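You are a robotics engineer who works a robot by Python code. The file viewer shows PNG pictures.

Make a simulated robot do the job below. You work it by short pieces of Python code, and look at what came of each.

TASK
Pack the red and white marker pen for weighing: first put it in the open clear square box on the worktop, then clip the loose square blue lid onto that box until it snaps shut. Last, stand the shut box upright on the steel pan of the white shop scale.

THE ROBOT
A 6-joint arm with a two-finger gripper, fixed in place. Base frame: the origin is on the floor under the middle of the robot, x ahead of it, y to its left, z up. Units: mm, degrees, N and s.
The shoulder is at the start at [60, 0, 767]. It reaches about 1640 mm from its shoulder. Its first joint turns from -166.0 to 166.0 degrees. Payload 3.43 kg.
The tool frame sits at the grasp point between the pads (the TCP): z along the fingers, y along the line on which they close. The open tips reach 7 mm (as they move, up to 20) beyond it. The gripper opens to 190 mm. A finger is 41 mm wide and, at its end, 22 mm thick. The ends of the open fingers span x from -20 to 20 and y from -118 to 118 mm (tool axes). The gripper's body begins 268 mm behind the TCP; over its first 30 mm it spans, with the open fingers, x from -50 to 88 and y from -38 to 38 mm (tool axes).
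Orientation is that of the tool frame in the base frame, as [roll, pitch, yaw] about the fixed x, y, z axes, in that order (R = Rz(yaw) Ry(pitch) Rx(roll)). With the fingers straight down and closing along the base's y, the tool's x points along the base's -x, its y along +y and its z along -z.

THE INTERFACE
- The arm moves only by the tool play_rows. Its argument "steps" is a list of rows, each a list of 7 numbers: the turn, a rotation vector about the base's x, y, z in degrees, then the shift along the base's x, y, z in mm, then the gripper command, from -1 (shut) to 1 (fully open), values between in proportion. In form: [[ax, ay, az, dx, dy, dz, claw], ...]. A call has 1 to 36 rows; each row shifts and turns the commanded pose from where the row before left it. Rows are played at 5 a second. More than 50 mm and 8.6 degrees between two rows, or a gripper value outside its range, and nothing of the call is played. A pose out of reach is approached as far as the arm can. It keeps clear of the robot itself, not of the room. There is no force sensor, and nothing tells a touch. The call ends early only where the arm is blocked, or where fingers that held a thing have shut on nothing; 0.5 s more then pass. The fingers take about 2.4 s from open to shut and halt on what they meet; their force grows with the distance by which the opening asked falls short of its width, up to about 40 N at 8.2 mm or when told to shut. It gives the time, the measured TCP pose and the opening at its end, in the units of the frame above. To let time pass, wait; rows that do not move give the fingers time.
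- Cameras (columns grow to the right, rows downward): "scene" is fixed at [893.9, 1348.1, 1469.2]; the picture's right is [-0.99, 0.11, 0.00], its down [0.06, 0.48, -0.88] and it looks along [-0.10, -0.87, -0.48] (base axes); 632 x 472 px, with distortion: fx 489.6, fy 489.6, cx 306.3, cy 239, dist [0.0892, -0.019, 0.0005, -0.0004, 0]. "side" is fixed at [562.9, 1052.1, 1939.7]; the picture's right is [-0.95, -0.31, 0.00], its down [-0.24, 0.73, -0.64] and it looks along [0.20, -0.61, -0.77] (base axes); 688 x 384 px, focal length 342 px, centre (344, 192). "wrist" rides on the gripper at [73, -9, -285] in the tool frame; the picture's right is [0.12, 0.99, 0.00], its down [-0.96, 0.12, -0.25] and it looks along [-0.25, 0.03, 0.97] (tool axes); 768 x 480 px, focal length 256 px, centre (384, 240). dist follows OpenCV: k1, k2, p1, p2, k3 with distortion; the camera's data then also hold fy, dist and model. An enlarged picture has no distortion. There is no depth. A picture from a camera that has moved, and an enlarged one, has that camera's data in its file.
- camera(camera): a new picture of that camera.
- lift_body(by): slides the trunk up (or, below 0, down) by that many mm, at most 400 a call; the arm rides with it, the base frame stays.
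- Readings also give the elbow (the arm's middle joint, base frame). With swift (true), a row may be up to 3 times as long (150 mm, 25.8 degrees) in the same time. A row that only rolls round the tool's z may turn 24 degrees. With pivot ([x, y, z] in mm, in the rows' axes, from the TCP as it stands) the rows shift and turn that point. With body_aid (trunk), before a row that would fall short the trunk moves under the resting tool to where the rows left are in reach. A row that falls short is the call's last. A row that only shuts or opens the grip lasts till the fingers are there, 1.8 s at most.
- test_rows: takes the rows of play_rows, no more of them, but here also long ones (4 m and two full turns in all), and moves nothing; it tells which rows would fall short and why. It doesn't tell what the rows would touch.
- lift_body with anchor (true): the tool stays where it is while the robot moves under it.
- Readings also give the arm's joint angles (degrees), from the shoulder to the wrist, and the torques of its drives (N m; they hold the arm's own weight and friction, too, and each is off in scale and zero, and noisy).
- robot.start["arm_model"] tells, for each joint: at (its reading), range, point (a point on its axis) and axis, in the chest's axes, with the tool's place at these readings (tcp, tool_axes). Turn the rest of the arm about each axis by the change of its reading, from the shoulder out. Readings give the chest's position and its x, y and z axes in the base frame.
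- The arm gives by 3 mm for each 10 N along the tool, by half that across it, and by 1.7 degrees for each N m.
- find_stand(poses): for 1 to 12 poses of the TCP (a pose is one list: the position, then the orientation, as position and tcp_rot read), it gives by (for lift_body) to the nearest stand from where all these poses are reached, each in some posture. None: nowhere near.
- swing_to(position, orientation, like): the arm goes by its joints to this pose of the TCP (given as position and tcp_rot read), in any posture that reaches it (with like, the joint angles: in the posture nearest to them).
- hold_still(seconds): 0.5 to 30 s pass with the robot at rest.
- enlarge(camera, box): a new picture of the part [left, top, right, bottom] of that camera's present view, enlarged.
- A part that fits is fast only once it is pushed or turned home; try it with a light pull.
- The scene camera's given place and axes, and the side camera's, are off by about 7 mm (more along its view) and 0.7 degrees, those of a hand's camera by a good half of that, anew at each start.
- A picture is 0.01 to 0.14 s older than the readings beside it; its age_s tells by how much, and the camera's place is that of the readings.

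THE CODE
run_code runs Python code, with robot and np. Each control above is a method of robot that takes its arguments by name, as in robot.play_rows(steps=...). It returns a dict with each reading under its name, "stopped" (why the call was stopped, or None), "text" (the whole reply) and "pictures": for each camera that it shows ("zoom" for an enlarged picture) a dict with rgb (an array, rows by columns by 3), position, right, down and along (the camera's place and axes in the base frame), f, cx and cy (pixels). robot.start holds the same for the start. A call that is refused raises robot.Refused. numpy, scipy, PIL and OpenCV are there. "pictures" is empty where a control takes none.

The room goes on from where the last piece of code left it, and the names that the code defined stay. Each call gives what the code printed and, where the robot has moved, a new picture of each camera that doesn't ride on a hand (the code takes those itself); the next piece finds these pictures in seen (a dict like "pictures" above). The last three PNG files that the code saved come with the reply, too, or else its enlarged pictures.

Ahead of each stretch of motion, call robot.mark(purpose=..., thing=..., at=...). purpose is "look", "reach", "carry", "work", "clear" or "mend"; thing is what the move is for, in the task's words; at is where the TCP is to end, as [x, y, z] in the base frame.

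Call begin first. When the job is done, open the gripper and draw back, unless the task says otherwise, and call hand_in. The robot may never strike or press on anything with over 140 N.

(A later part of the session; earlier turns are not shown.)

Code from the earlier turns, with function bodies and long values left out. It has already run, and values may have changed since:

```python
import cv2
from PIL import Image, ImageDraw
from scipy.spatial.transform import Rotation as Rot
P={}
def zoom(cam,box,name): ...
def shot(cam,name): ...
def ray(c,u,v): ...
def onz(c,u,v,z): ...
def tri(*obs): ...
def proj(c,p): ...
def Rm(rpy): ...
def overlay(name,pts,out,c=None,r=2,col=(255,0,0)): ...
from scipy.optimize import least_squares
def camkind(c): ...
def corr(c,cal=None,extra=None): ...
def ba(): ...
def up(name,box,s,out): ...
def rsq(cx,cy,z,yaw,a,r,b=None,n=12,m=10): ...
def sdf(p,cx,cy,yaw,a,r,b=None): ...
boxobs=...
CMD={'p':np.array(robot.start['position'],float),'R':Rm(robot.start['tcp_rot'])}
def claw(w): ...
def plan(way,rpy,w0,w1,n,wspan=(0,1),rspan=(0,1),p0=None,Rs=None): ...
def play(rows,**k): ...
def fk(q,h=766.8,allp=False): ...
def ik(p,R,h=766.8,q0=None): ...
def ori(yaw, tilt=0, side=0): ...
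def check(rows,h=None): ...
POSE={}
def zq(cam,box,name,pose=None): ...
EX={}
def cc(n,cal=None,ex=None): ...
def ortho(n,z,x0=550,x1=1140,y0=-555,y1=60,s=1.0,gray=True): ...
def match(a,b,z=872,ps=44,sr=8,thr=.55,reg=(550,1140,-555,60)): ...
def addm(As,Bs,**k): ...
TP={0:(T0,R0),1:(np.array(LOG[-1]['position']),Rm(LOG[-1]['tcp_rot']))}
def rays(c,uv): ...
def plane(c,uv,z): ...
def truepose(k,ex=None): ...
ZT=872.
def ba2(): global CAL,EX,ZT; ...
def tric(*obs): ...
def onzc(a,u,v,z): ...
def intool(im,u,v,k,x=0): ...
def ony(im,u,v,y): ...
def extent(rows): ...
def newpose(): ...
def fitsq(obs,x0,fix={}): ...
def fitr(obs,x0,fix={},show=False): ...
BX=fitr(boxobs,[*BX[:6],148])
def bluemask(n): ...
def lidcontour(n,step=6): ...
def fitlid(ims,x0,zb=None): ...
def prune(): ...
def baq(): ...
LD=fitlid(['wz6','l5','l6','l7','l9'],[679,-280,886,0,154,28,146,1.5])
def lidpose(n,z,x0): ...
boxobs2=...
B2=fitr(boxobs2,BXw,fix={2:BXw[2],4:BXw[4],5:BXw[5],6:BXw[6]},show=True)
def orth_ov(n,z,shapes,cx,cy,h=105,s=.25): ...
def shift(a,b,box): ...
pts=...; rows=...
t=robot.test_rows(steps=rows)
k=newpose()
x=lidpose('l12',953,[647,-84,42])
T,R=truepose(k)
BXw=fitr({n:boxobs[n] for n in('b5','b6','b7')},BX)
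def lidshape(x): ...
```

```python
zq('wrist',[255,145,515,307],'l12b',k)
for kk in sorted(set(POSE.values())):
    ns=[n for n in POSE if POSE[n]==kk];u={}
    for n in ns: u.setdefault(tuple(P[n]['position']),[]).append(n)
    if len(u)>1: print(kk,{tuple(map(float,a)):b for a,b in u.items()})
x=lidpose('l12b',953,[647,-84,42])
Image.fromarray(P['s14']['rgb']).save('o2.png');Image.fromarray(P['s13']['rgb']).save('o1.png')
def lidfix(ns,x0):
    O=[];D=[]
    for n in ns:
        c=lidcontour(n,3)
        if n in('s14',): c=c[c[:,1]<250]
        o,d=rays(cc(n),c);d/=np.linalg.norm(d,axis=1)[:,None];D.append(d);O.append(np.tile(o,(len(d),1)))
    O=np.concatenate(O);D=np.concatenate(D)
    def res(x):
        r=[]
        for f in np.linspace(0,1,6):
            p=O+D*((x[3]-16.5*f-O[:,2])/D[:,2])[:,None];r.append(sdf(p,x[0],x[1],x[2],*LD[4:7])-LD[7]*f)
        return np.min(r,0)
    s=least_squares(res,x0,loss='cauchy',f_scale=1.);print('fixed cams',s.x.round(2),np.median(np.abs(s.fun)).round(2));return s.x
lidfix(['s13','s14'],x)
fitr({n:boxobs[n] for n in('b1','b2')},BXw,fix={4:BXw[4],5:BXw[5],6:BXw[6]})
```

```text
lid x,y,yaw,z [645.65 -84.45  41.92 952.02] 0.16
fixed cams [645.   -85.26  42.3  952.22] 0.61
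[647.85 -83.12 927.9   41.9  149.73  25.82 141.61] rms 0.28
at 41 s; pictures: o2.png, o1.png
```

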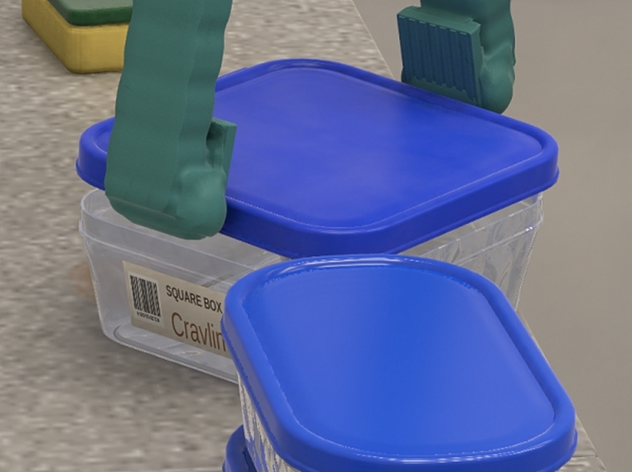

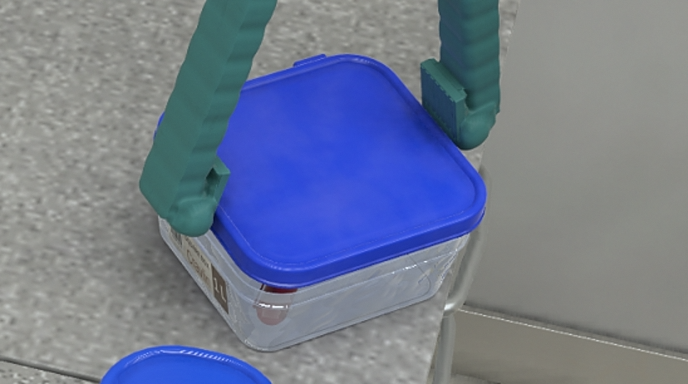

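```python
def locate(tag,refs=('t12_0','t12_1','t9_1','t9_0','t7_0'),boxes=([255,290,511,450],[430,200,686,360],[330,90,560,234])):
    k=newpose();ns=[];ms=[]
    for i,b in enumerate(boxes): zq('wrist',b,f'{tag}_{i}',k);ns.append(f'{tag}_{i}')
    for a in refs:
        for b in ns:
            for m in match(a,b,z=ZT,ps=32,sr=6,thr=.7): ms.append((plane(cc(a),m[0][None],ZT)[0],b,m[1]))
    def res(e):
        r=[np.r_[(truepose(k,{k:e})[0]-TP[k][0])/1.,e[3:]/.12]]
        cs={b:corr(b,None,e) for b in ns}
        r+=[(plane(cs[b],u[None],ZT)[0]-p)[:2]/.2 for p,b,u in ms]
        return np.concatenate(r)
    s=least_squares(res,np.zeros(6),loss='soft_l1');EX[k]=s.x;print('located',len(ms),s.x.round(2),np.median(np.abs(s.fun))*.2)
    return k
play([[0,0,0.1,1.4,0.6,-2,claw(147)],[0,0,0,0.6,0.3,-3.5,claw(147)]])
k=locate('t13');zq('wrist',[255,145,515,307],'l13',k)
x=lidpose('l13',947,[647,-84,42])
zoom('side',[362,120,452,171],'s13');zoom('scene',[295,145,375,205],'s14');lidfix(['s13','s14'],x)
```

```text
time_s: 41.6
position: [648.3, -84.9, 944.3]
tcp_rot: [180.0, 0.1, 132.4]
width: 157.8
joint angles: [8.2, 5.6, 0.0, 111.5, 0.1, 62.8, 39.4]
joint torques: [-2.86, -31.21, -1.67, -20.29, -0.15, 0.27, -0.05]
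elbow: [174.9, -17.3, 1552.4]
joints allow a turn about the tool's z of: [130.0, -210.0]
trunk travel left (down, up): [-227.0, 13.0]
chest position: [0.4, 0.3, 851.2]
chest axes: [[1.0, 0.0, -0.0001], [0.0, 1.0, 0.0], [0.0001, 0.0, 1.0]]
stopped None cmd [648.8 -83.7 943.5]
located 88 [-0.59  0.49 -0.3  -0.04 -0.1   0.01] 0.019959103568304215
lid x,y,yaw,z [647.97 -83.66  42.42 947.46] 0.16
fixed cams [647.52 -85.1   42.61 947.02] 0.61
at 42 s; pictures: scene, side, s13.png, s14.png
```

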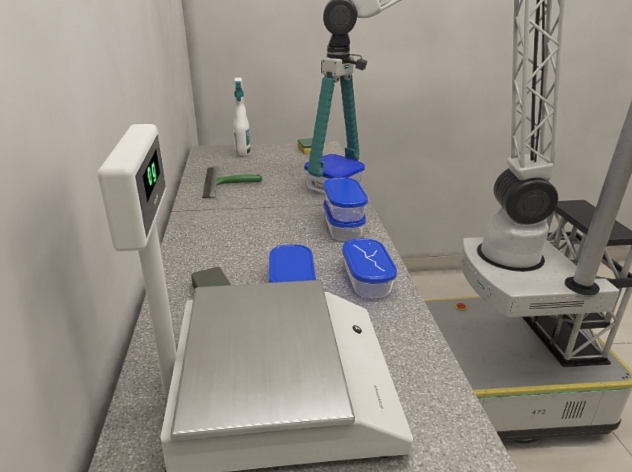

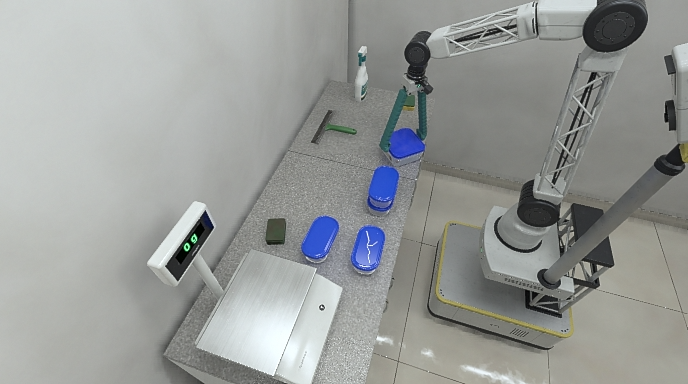

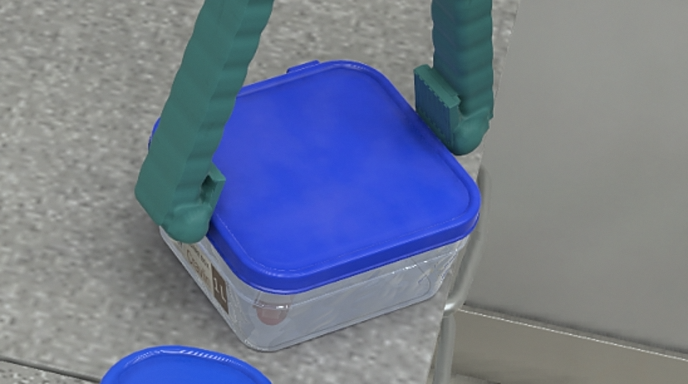

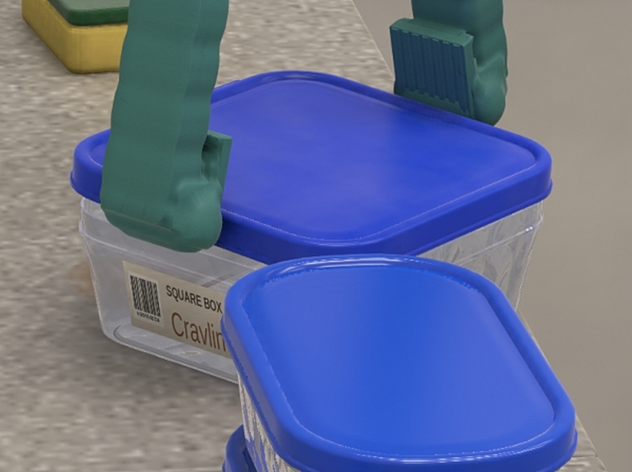

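```python
def state(tag):
    k=locate('t'+tag);zq('wrist',[255,145,515,307],'l'+tag,k)
    x=lidpose('l'+tag,938,[647,-84,42]);print('tcp',truepose(k)[0].round(1))
    Image.fromarray(P['l'+tag]['rgb']).save('lw.png')
    zoom('side',[362,120,452,171],'s13');zoom('scene',[295,145,375,205],'s14');P['sd'+tag]=P['s13'];P['sc'+tag]=P['s14']
    return x
play([[0,0,-.15,-.2,0,-4,claw(147)],[0,0,0,0,0,-4,claw(147)],[0,0,0,0,0,-3,claw(147)],[0,0,0,0,0,-2,claw(147)]])
x=state('14')
```

```text
time_s: 42.6
position: [647.6, -84.9, 930.8]
tcp_rot: [179.9, -0.1, 131.9]
width: 157.8
joint angles: [8.2, 6.0, 0.0, 112.6, 0.1, 61.5, 39.8]
joint torques: [-2.28, -30.33, -1.61, -18.53, -0.05, 0.44, -0.01]
elbow: [180.3, -18.6, 1550.6]
joints allow a turn about the tool's z of: [130.0, -210.0]
trunk travel left (down, up): [-227.0, 13.0]
chest position: [0.4, 0.3, 851.2]
chest axes: [[1.0, 0.0, 0.0], [0.0, 1.0, 0.0], [0.0, 0.0, 1.0]]
stopped None cmd [648.6 -83.7 930.5]
located 77 [-0.78  0.36 -0.93 -0.13  0.04  0.02] 0.01907947221091888
lid x,y,yaw,z [646.88 -83.34  41.93 935.3 ] 0.16
tcp [646.7 -85.2 929.9]
at 43 s; pictures: scene, side, lw.png, s13.png, s14.png
```

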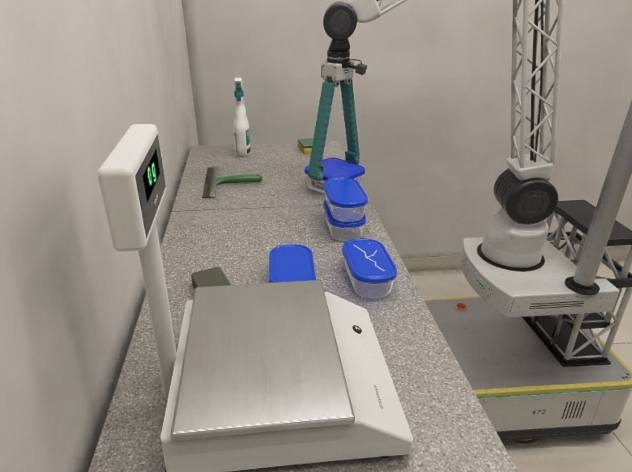

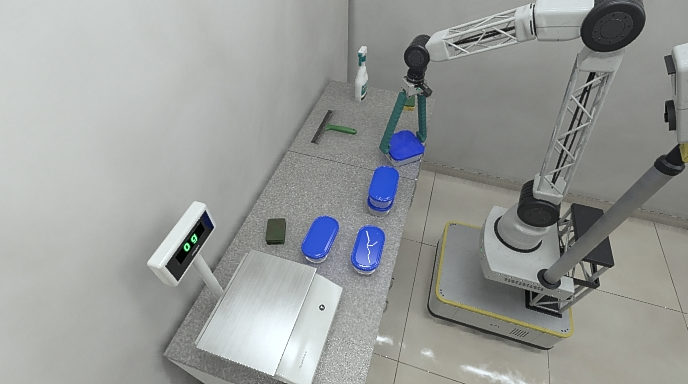

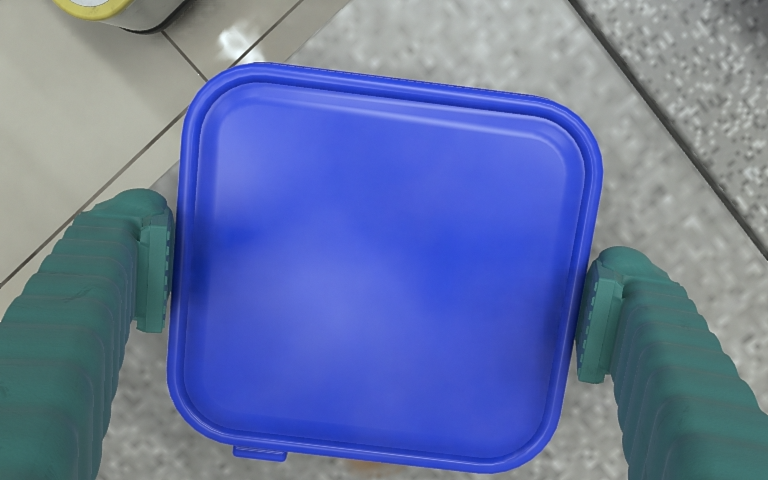

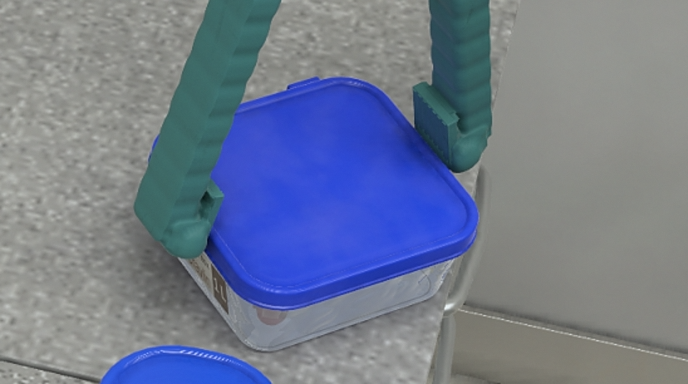

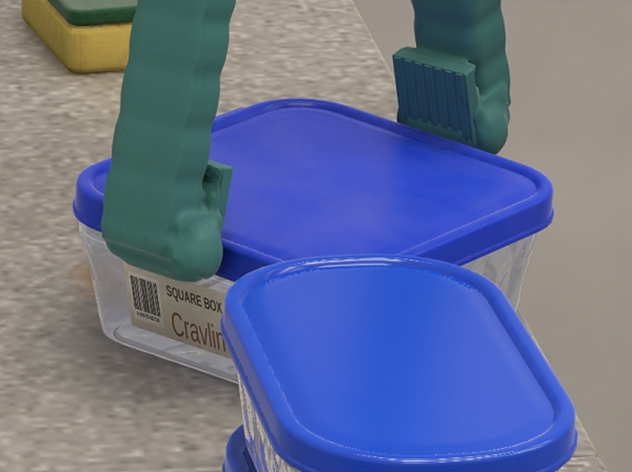

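```python
robot.mark(purpose='work',thing='square blue lid',at=[648,-84,926])
play([[0,0,0,0,0,-3.5,claw(147)]]*4+[[0,0,0,0,0,0,claw(147)]])
x=state('15')
```

```text
time_s: 43.7
position: [649.2, -84.2, 928.3]
tcp_rot: [-179.4, -0.3, 131.8]
width: 157.8
joint angles: [8.1, 6.5, 0.0, 112.5, -0.2, 61.6, 40.2]
joint torques: [-2.78, -16.94, -1.88, -6.48, -0.21, 0.38, -0.13]
elbow: [186.7, -18.3, 1547.1]
joints allow a turn about the tool's z of: [130.0, -210.0]
trunk travel left (down, up): [-227.0, 13.0]
chest position: [0.1, 0.4, 851.5]
chest axes: [[1.0, 0.0001, 0.0005], [-0.0001, 1.0, -0.0001], [-0.0005, 0.0001, 1.0]]
stopped None cmd [648.6 -83.7 916.5]
located 75 [-0.31  0.99 -0.02 -0.01 -0.04 -0.01] 0.01919710985974632
lid x,y,yaw,z [646.8  -83.5   41.95 930.66] 0.19
tcp [649.1 -83.3 928.3]
at 44 s; pictures: scene, side, lw.png, s13.png, s14.png
```

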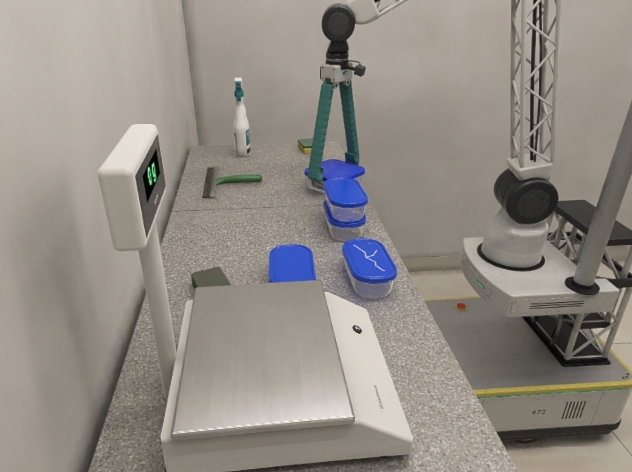

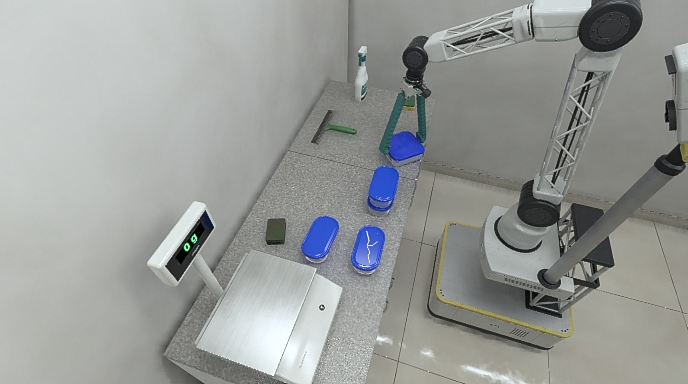

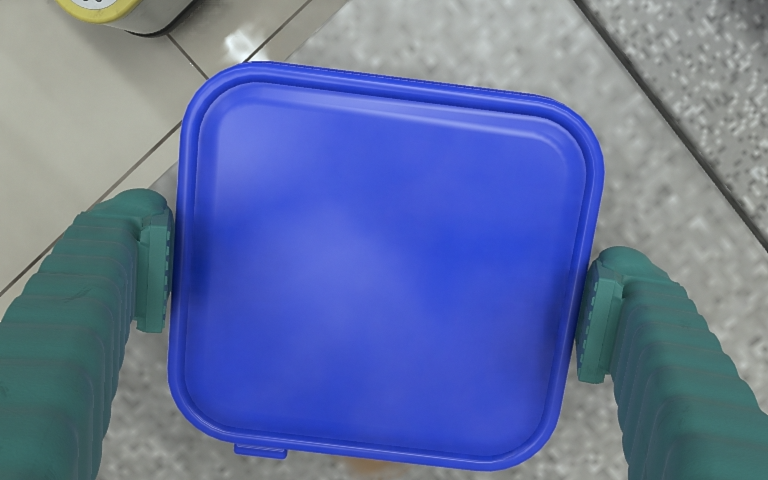

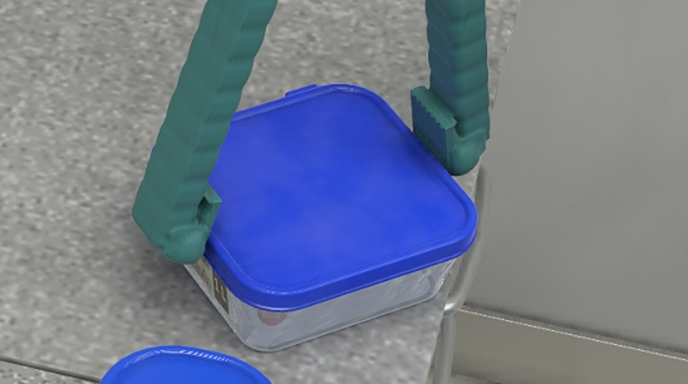

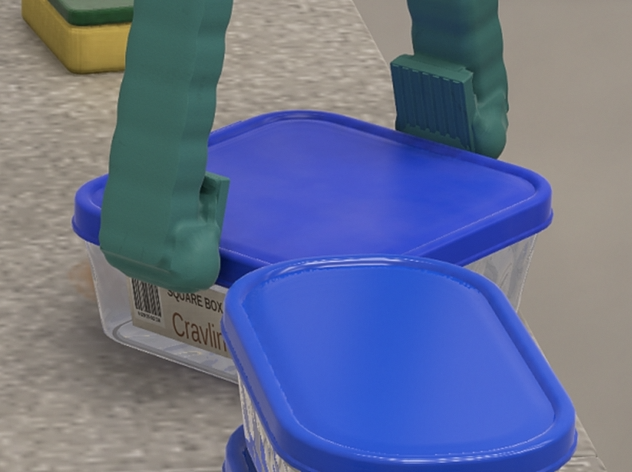

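```python
def lid6(ns,x0,show=False):
    O=[];D=[];Wt=[]
    for n in ns:
        c=lidcontour(n,3)
        if n.startswith('sc'): c=c[(c[:,1]<250)]
        o,d=rays(cc(n),c);d/=np.linalg.norm(d,axis=1)[:,None];D.append(d);O.append(np.tile(o,(len(d),1)))
    O=np.concatenate(O);D=np.concatenate(D)
    def res(x):
        R=Rm([x[4],x[5],x[2]]);o=(O-[x[0],x[1],x[3]])@R;d=D@R
        r=[]
        for f in np.linspace(0,1,6):
            p=o+d*((-16.5*f-o[:,2])/d[:,2])[:,None];r.append(sdf(p,0,0,0,*LD[4:7])-LD[7]*f)
        return np.min(r,0)*np.sqrt(np.abs(d[:,2]))
    s=least_squares(res,[*x0[:4],0,0],loss='cauchy',f_scale=.6);print(ns,'x y yaw z roll pitch',s.x.round(2),np.median(np.abs(s.fun)).round(2));return s.x
for tag in('14','15'):
    lid6(['l'+tag],x);lid6(['sd'+tag,'sc'+tag],x);lid6(['l'+tag,'sd'+tag,'sc'+tag],x)
for n,z in(('l9',889),('l10',889),('l11',889)): lid6([n],[679,-280,0,z])
lid6(['l12'],[647,-84,42,952]);lid6(['l13'],[647,-84,42,947])
a=np.concatenate([P['sc14']['rgb'][80:400],P['sc15']['rgb'][80:400]],0);Image.fromarray(a).save('o1.png')
```

```text
['l14'] x y yaw z roll pitch [646.34 -83.1   42.01 934.7   -1.36  -0.45] 0.11
['sd14', 'sc14'] x y yaw z roll pitch [646.33 -83.77  42.35 936.16  -0.52  -1.06] 0.28
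['l14', 'sd14', 'sc14'] x y yaw z roll pitch [646.44 -83.55  42.14 935.9   -0.23  -0.61] 0.25
['l15'] x y yaw z roll pitch [647.07 -83.8   41.94 931.07   0.98   0.02] 0.13
['sd15', 'sc15'] x y yaw z roll pitch [646.86 -84.31  42.34 932.5    1.55  -0.56] 0.26
['l15', 'sd15', 'sc15'] x y yaw z roll pitch [647.12 -84.11  42.05 932.16   1.8   -0.06] 0.26
['l9'] x y yaw z roll pitch [ 678.93 -279.47   -0.    888.72   -1.13   -0.01] 0.16
['l10'] x y yaw z roll pitch [ 680.11 -279.32    0.07  888.06   -1.42    0.04] 0.13
['l11'] x y yaw z roll pitch [ 677.6  -279.43    0.11  888.28   -1.63   -0.11] 0.13
['l12'] x y yaw z roll pitch [645.11 -84.14  42.01 951.34  -1.51  -0.36] 0.11
['l13'] x y yaw z roll pitch [647.37 -83.4   42.51 946.76  -1.53  -0.5 ] 0.11
at 44 s; pictures: o1.png
```

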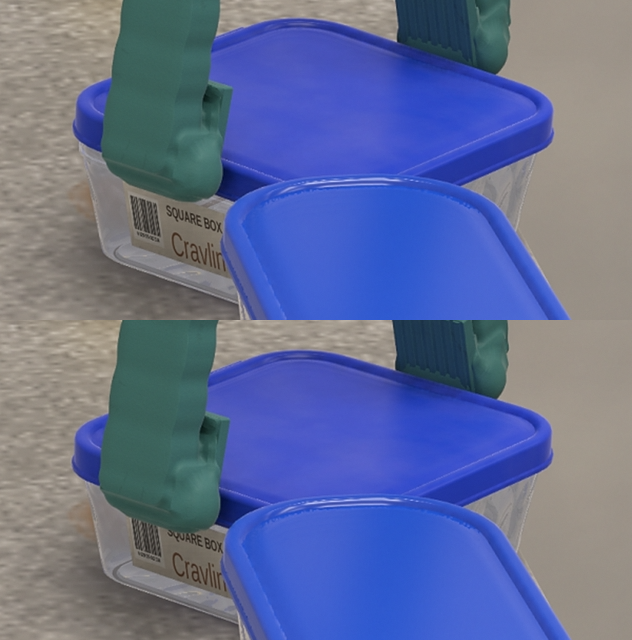

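```python
play([[0,0,0,0,0,-3,claw(147)]]*3+[[0,0,0,0,0,0,claw(147)]])
x=state('16');tag='16'
lid6(['l'+tag],x);lid6(['sd'+tag,'sc'+tag],x);lid6(['l'+tag,'sd'+tag,'sc'+tag],x)
```

```text
time_s: 44.6
position: [647.7, -85.4, 927.7]
tcp_rot: [179.6, 0.2, 131.9]
width: 158.1
joint angles: [8.3, 6.1, 0.0, 113.2, 0.2, 60.4, 39.7]
joint torques: [-2.49, -2.86, -1.43, 3.46, -0.3, 0.09, -0.14]
elbow: [179.7, -16.6, 1549.4]
joints allow a turn about the tool's z of: [130.0, -210.0]
trunk travel left (down, up): [-227.0, 13.0]
chest position: [0.7, 0.2, 850.2]
chest axes: [[1.0, -0.0001, 0.001], [0.0001, 1.0, -0.0001], [-0.001, 0.0001, 1.0]]
stopped None cmd [648.6 -83.7 907.5]
located 75 [-0.29  1.33  0.02 -0.12 -0.07 -0.01] 0.025157156943691916
lid x,y,yaw,z [646.77 -83.61  42.   930.45] 0.2
tcp [647.7 -84.7 927.9]
['l16'] x y yaw z roll pitch [647.06 -83.94  41.99 930.94   1.09   0.01] 0.13
['sd16', 'sc16'] x y yaw z roll pitch [647.   -84.54  42.29 932.26   1.65  -0.43] 0.25
['l16', 'sd16', 'sc16'] x y yaw z roll pitch [647.11 -84.24  42.1  932.08   1.93  -0.03] 0.25
at 45 s; pictures: scene, side, lw.png, s13.png, s14.png
```

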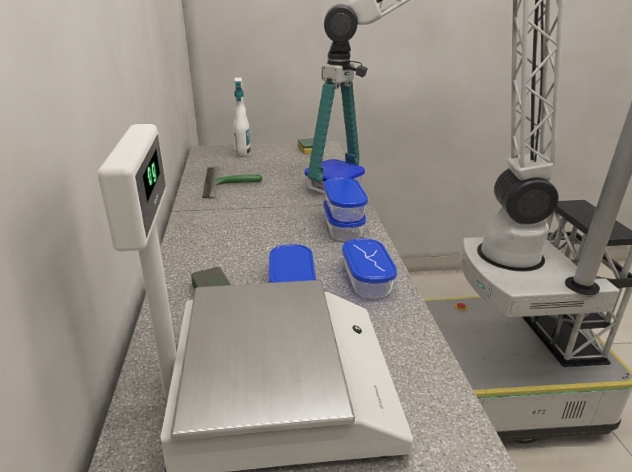

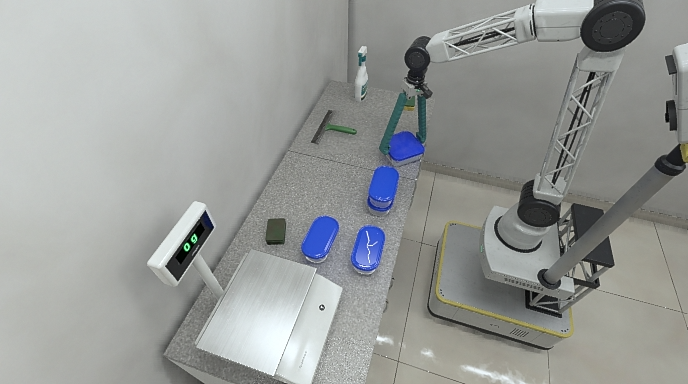

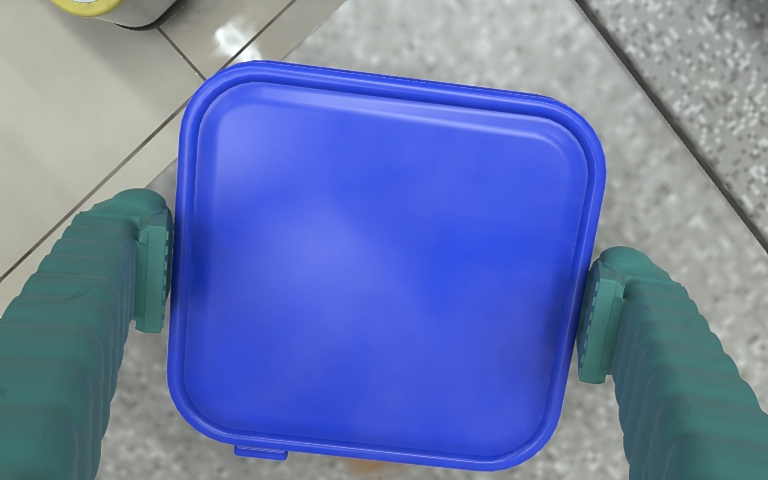

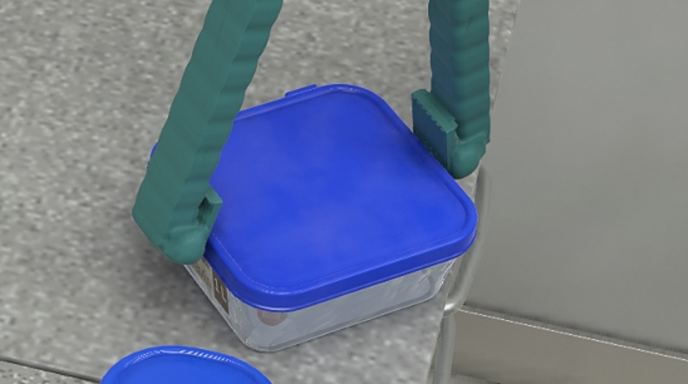

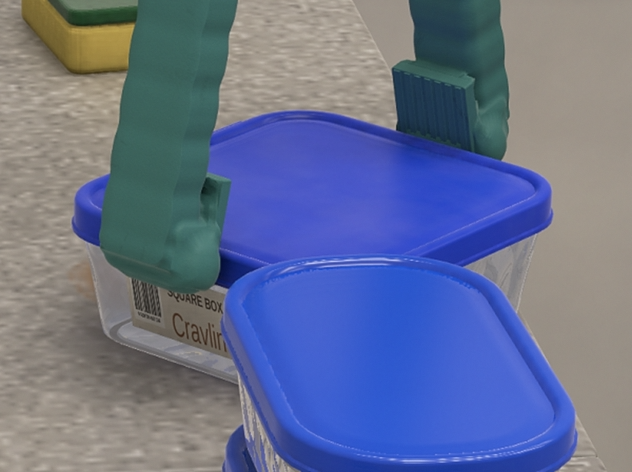

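```python
U=np.array([np.cos(np.radians(132.1)),np.sin(np.radians(132.1)),0]);C0=np.array([647.6,-84.0,0])
tgt=C0+38*U
robot.mark(purpose='work',thing='square blue lid',at=[float(tgt[0]),float(tgt[1]),946])
rows0=[[0,0,0,0,0,10,claw(147)],[0,0,0,0,0,9.5,claw(147)],[0,0,0,0,0,0,claw(169)],[0,0,0,0,0,14,claw(169)],[0,0,0,0,0,16,claw(169)]]
rows,pts=plan([C0+20*U+[0,0,960],tgt+[0,0,957]],ori(132.1),169,72,7,wspan=(0,.85),p0=CMD['p']+[0,0,49.5])
play(rows0+rows)
x=state('17');tag='17'
lid6(['sd'+tag,'sc'+tag],x);lid6(['l'+tag,'sd'+tag,'sc'+tag],x)
```

```text
max step 7.5 0.0
time_s: 47.7
position: [621.6, -57.9, 958.3]
tcp_rot: [-179.7, 0.0, 132.0]
width: 71.8
joint angles: [5.7, 3.0, 0.0, 113.1, -0.3, 64.1, 42.6]
joint torques: [-1.87, -27.7, -1.78, -20.72, -0.05, 0.27, -0.17]
elbow: [144.8, -5.9, 1553.7]
joints allow a turn about the tool's z of: [130.0, -210.0]
trunk travel left (down, up): [-227.0, 13.0]
chest position: [1.6, -0.3, 850.8]
chest axes: [[1.0, 0.0, -0.0001], [0.0, 1.0, 0.0], [0.0001, 0.0, 1.0]]
stopped None cmd [622.1 -55.8 957. ]
located 66 [-0.5   1.46  0.63 -0.01  0.02  0.07] 0.02662562865464224
lid x,y,yaw,z [647.79 -83.55  42.12 933.51] 0.11
tcp [621.  -56.4 958.9]
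['sd17', 'sc17'] x y yaw z roll pitch [647.42 -84.92  42.59 931.98   1.75  -0.41] 0.22
['l17', 'sd17', 'sc17'] x y yaw z roll pitch [647.64 -84.13  42.3  932.45   1.88  -0.35] 0.18
at 48 s; pictures: scene, side, lw.png, s13.png, s14.png
```

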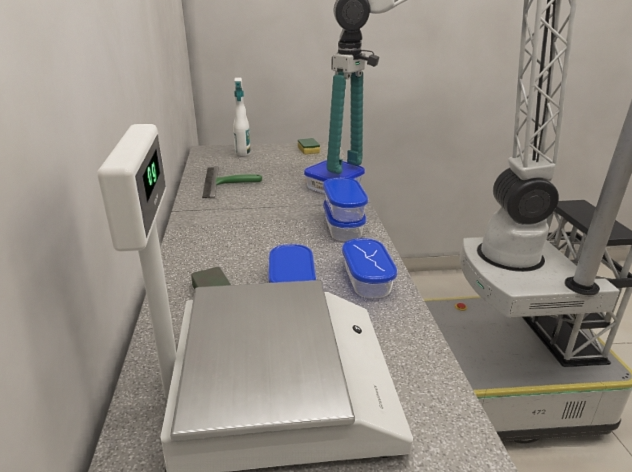

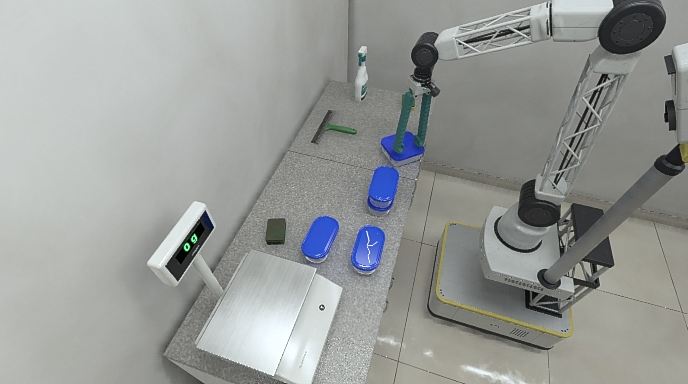

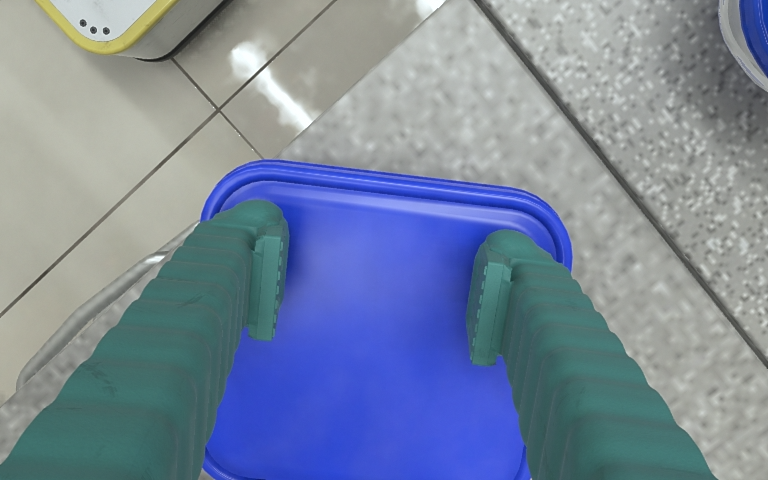

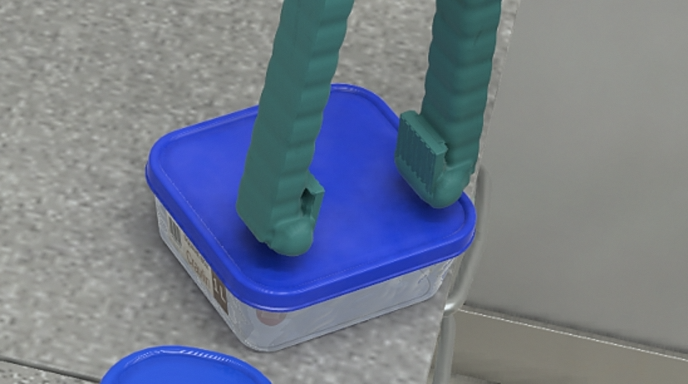

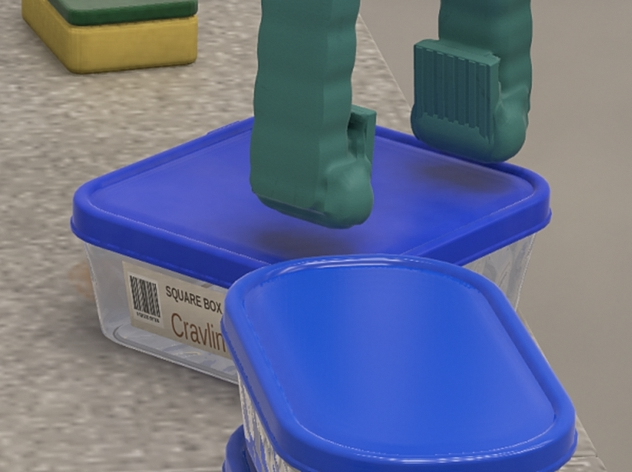

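```python
play([[0,0,0,0,0,d,claw(72)] for d in(-5,-5,-5,-4,-4,0)])
x=state('18');tag='18'
lid6(['sd'+tag,'sc'+tag],x);lid6(['l'+tag,'sd'+tag,'sc'+tag],x)
```

```text
time_s: 49.0
position: [622.2, -56.3, 946.3]
tcp_rot: [180.0, 0.1, 131.8]
width: 71.2
joint angles: [5.7, 3.3, 0.0, 114.1, -0.1, 62.6, 42.5]
joint torques: [-2.32, -8.29, -1.36, -6.58, -0.18, -1.25, -0.08]
elbow: [146.6, -9.3, 1555.0]
joints allow a turn about the tool's z of: [130.0, -210.0]
trunk travel left (down, up): [-227.0, 13.0]
chest position: [0.1, 0.1, 851.1]
chest axes: [[1.0, 0.0, 0.0007], [0.0, 1.0, -0.0001], [-0.0007, 0.0001, 1.0]]
stopped None cmd [622.1 -55.8 934. ]
located 56 [-0.08  1.6  -1.12 -0.14  0.   -0.02] 0.022762983118184366
lid x,y,yaw,z [647.89 -83.42  42.13 933.26] 0.11
tcp [622.1 -55.4 945.3]
['sd18', 'sc18'] x y yaw z roll pitch [647.45 -84.88  42.63 931.81   1.61  -0.44] 0.2
['l18', 'sd18', 'sc18'] x y yaw z roll pitch [647.67 -84.04  42.34 932.3    1.76  -0.42] 0.19
at 49 s; pictures: scene, side, lw.png, s13.png, s14.png
```

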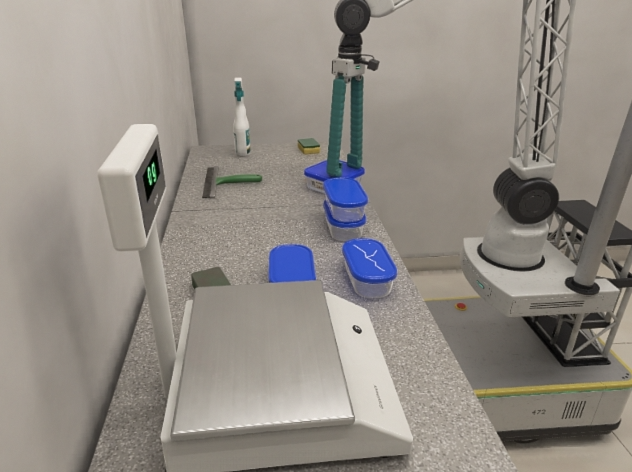

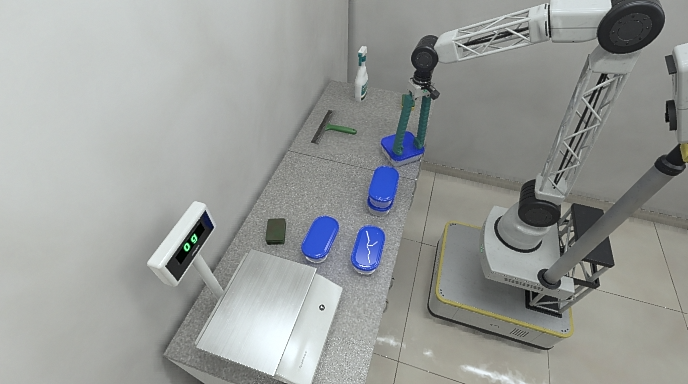

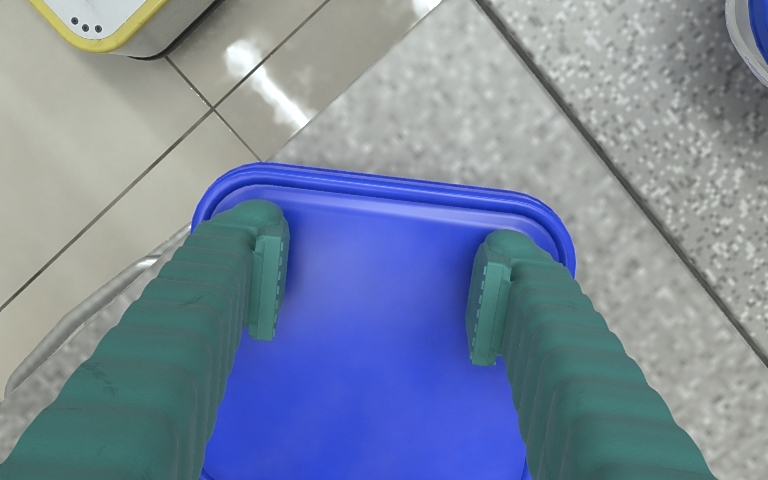

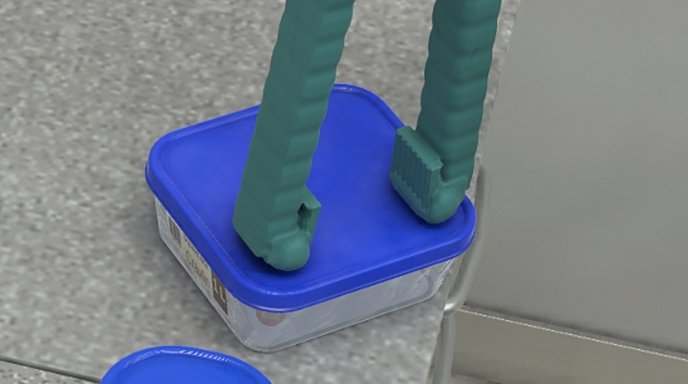

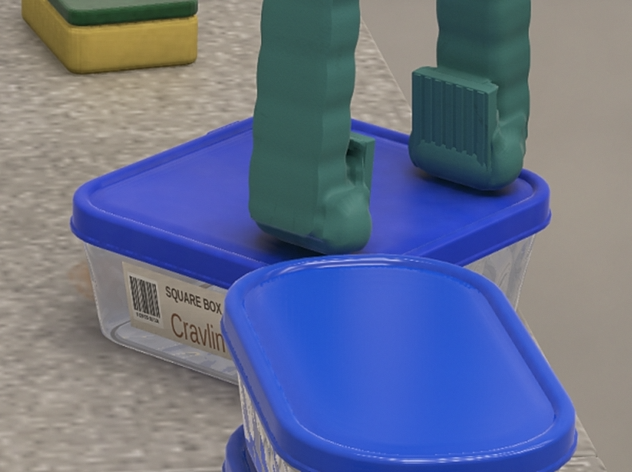

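```python
play([[0,0,0,0,0,d,claw(72)] for d in(-4,-3,-3,0)])
x=state('19');tag='19'
lid6(['sd'+tag,'sc'+tag],x);lid6(['l'+tag,'sd'+tag,'sc'+tag],x)
```

```text
time_s: 49.9
position: [622.4, -56.3, 946.1]
tcp_rot: [180.0, 0.2, 131.8]
width: 71.2
joint angles: [5.6, 3.3, 0.0, 114.1, -0.2, 62.4, 42.6]
joint torques: [-2.43, 7.13, -1.61, 5.65, -0.03, -1.79, -0.15]
elbow: [146.6, -9.3, 1555.0]
joints allow a turn about the tool's z of: [130.0, -210.0]
trunk travel left (down, up): [-227.0, 13.0]
chest position: [-0.3, 0.1, 851.1]
chest axes: [[1.0, 0.0, 0.0013], [0.0, 1.0, -0.0002], [-0.0013, 0.0002, 1.0]]
stopped None cmd [622.1 -55.8 924. ]
located 57 [-0.02  1.66 -1.19 -0.16  0.01 -0.02] 0.023339335819429152
lid x,y,yaw,z [648.04 -83.45  42.12 932.88] 0.11
tcp [622.3 -55.4 945. ]
['sd19', 'sc19'] x y yaw z roll pitch [647.62 -84.93  42.57 931.69   1.57  -0.41] 0.21
['l19', 'sd19', 'sc19'] x y yaw z roll pitch [647.82 -84.03  42.31 932.23   1.72  -0.41] 0.18
at 50 s; pictures: scene, side, lw.png, s13.png, s14.png
```

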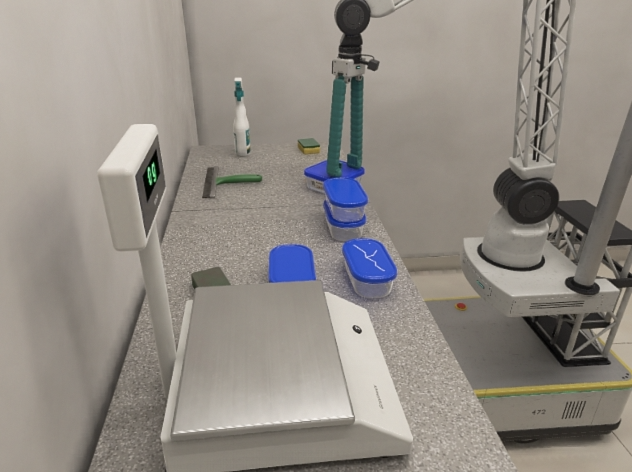

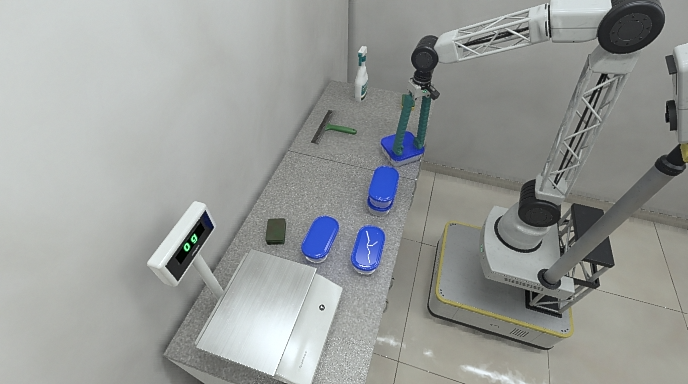

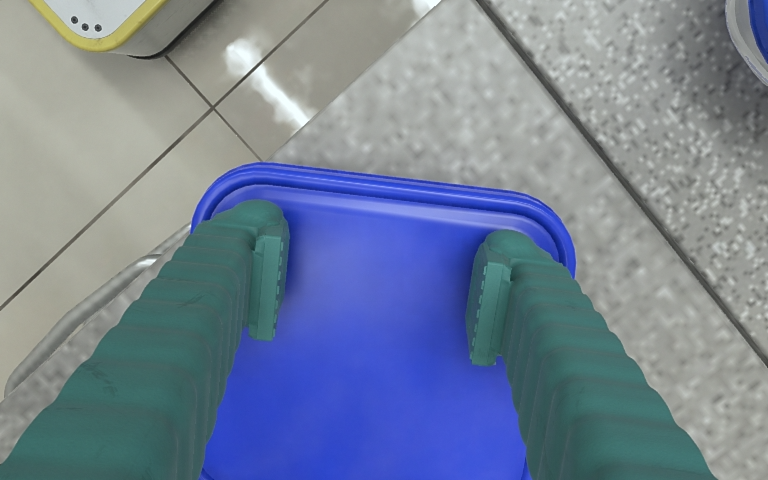

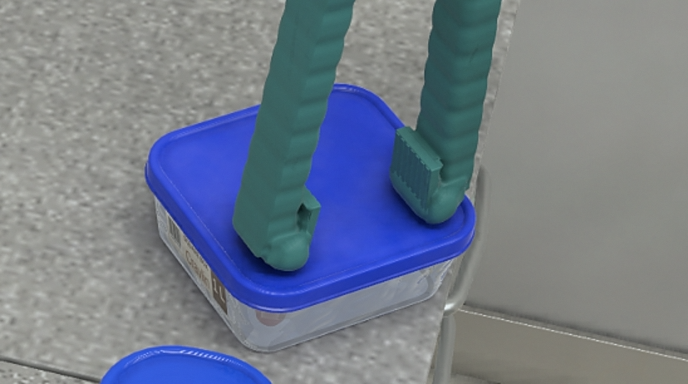

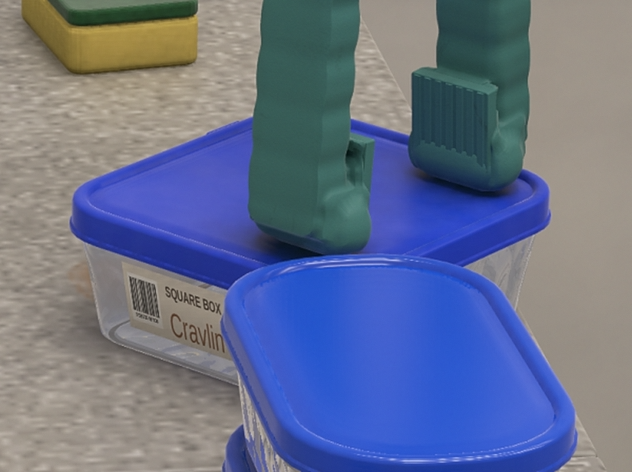

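```python
rows=[[0,0,0,*map(float,-U*a+[0,0,d]),claw(72)] for a,d in((1,5),(2,4),(2,2),(1.5,0),(0,0))]
play(rows)
x=state('20');tag='20'
lid6(['sd'+tag,'sc'+tag],x);lid6(['l'+tag,'sd'+tag,'sc'+tag],x)
print('label',shift('sc19','sc20',(115,270,225,350)),shift('sd19','sd20',(160,215,240,320)))
```

```text
time_s: 51.3
position: [625.1, -58.4, 946.9]
tcp_rot: [180.0, -0.2, 131.9]
width: 71.2
joint angles: [6.1, 3.7, 0.0, 113.6, 0.1, 62.8, 42.0]
joint torques: [1.08, -10.06, -1.33, -8.49, -2.57, -2.67, -0.11]
elbow: [149.3, -10.6, 1555.7]
joints allow a turn about the tool's z of: [130.0, -210.0]
trunk travel left (down, up): [-227.0, 13.0]
chest position: [0.1, 0.2, 850.7]
chest axes: [[1.0, 0.0003, 0.0008], [-0.0003, 1.0, -0.0003], [-0.0008, 0.0003, 1.0]]
stopped None cmd [626.5 -60.6 935. ]
located 58 [-0.71  1.46 -0.05  0.03  0.02  0.01] 0.02193415327673165
lid x,y,yaw,z [651.27 -86.28  42.08 932.93] 0.11
tcp [624.3 -56.8 946.8]
['sd20', 'sc20'] x y yaw z roll pitch [650.73 -87.63  42.55 931.85   1.62  -0.45] 0.2
['l20', 'sd20', 'sc20'] x y yaw z roll pitch [650.99 -86.91  42.29 932.23   1.74  -0.43] 0.19
label [-8.99 -2.53] [-4.77 -4.78]
at 51 s; pictures: scene, side, lw.png, s13.png, s14.png
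```

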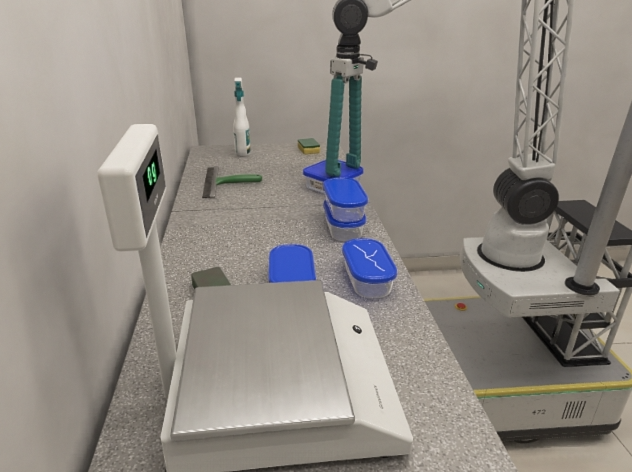

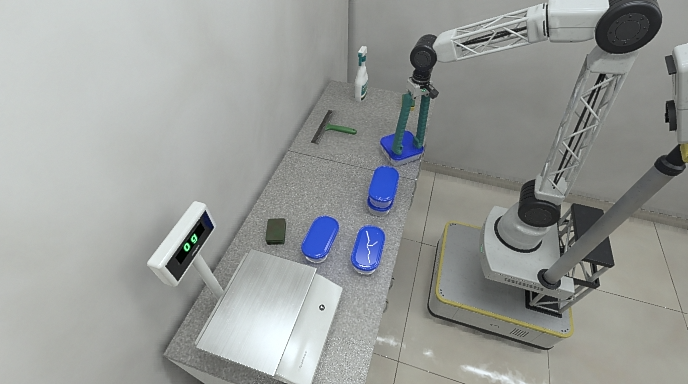

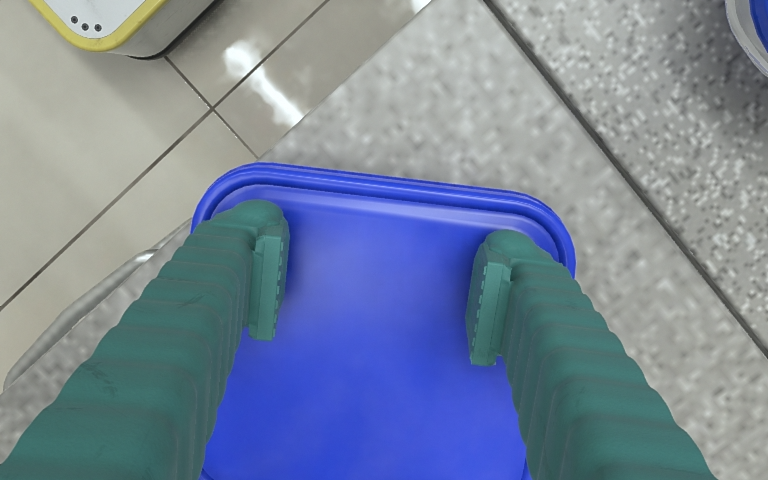

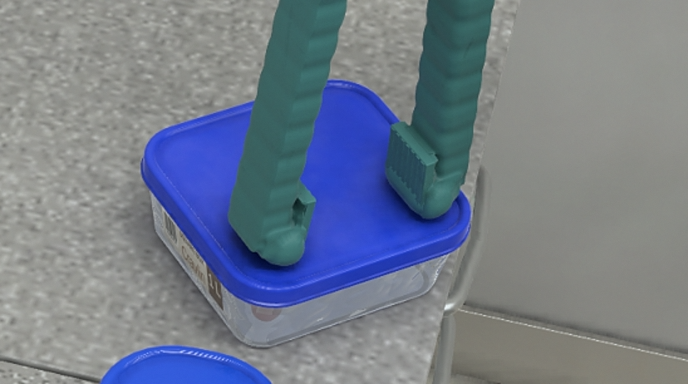

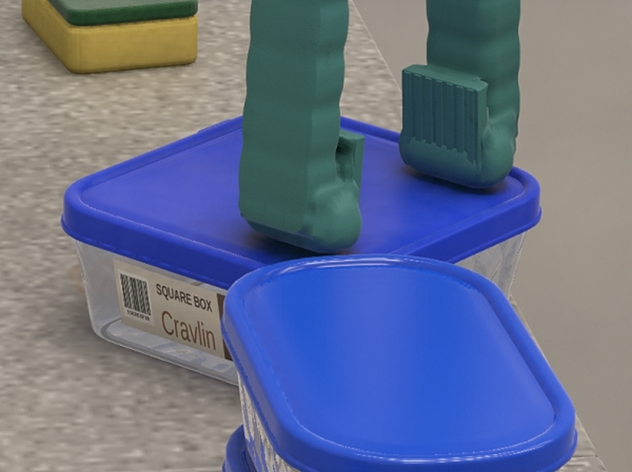

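```python
for yaw in(180,200,222):
    for tilt in(-10,-13,-16,-20):
        print(yaw,tilt,[ik(np.array(p),ori(yaw,tilt),851,np.array([-42,45,35,0,85,20.])) for p in([895,755,1029],[880,720,1062])])
zoom('scene',[300,160,420,250],'s15');zoom('side',[335,160,445,222],'s16')
zoom('scene',[296,158,368,200],'s17')
```

```text
180 -10 [(array([-44.7,  55.4,  14.1,  -7.2, 103.2,  42.6]), 0.0), (array([-43.9,  47.6,  27.5,  -7. ,  97.6,  42.6]), 0.0)]
180 -13 [(array([-45.5,  49.3,  28.2,  -9.3,  93.3,  44.2]), 0.0), (array([-44.7,  44.2,  35.2,  -9.1,  91.3,  43.8]), 0.0)]
180 -16 [(array([-46.3,  46.1,  35.7, -11.5,  87.1,  45.8]), 0.0), (array([-45.6,  41.6,  41.1, -11.4,  86. ,  45.3]), 0.0)]
180 -20 [(array([-47.5,  42.9,  43.3, -14.8,  80.3,  48.2]), 0.0), (array([-46.7,  38.7,  47.8, -14.7,  79.8,  47.6]), 0.0)]
200 -10 [(array([-43.6,  49.9,  26.4,  -4. ,  94.5,  23. ]), 0.0), (array([-42.8,  44.7,  33.6,  -3.9,  92.4,  22.3]), 0.0)]
200 -13 [(array([-44.1,  45.6,  36. ,  -5.3,  86.5,  23.8]), 0.0), (array([-43.2,  41.3,  41.1,  -5.1,  85.6,  23.1]), 0.0)]
200 -16 [(array([-44.5,  42.5,  43.1,  -6.7,  79.9,  24.9]), 0.0), (array([-43.7,  38.5,  47.3,  -6.5,  79.6,  24.1]), 0.0)]
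200 -20 [(array([-45.2,  39. ,  50.9,  -8.8,  72.1,  26.6]), 0.0), (array([-44.4,  35.3,  54.3,  -8.5,  72.2,  25.7]), 0.0)]
222 -10 [(array([-42.1,  48.6,  29.3,  -0. ,  92.1,   0.1]), 0.0), (array([-41.2,  43.8,  35.6,   0.1,  90.7,  -0.7]), 0.0)]
222 -13 [(array([-42.1,  44.4,  38.6,  -0. ,  84. ,   0.1]), 0.0), (array([-41.2,  40.3,  43.1,   0.2,  83.6,  -0.8]), 0.0)]
222 -16 [(array([-42.1,  41.2,  45.7,  -0. ,  77.1,   0.1]), 0.0), (array([-41.2,  37.4,  49.4,   0.2,  77.2,  -0.8]), 0.0)]
222 -20 [(array([-42.1,  37.7,  53.6,  -0.1,  68.8,   0.2]), 0.0), (array([-41.2,  34.1,  56.6,   0.3,  69.3,  -0.9]), 0.0)]
at 51 s; pictures: s15.png, s16.png, s17.png
```

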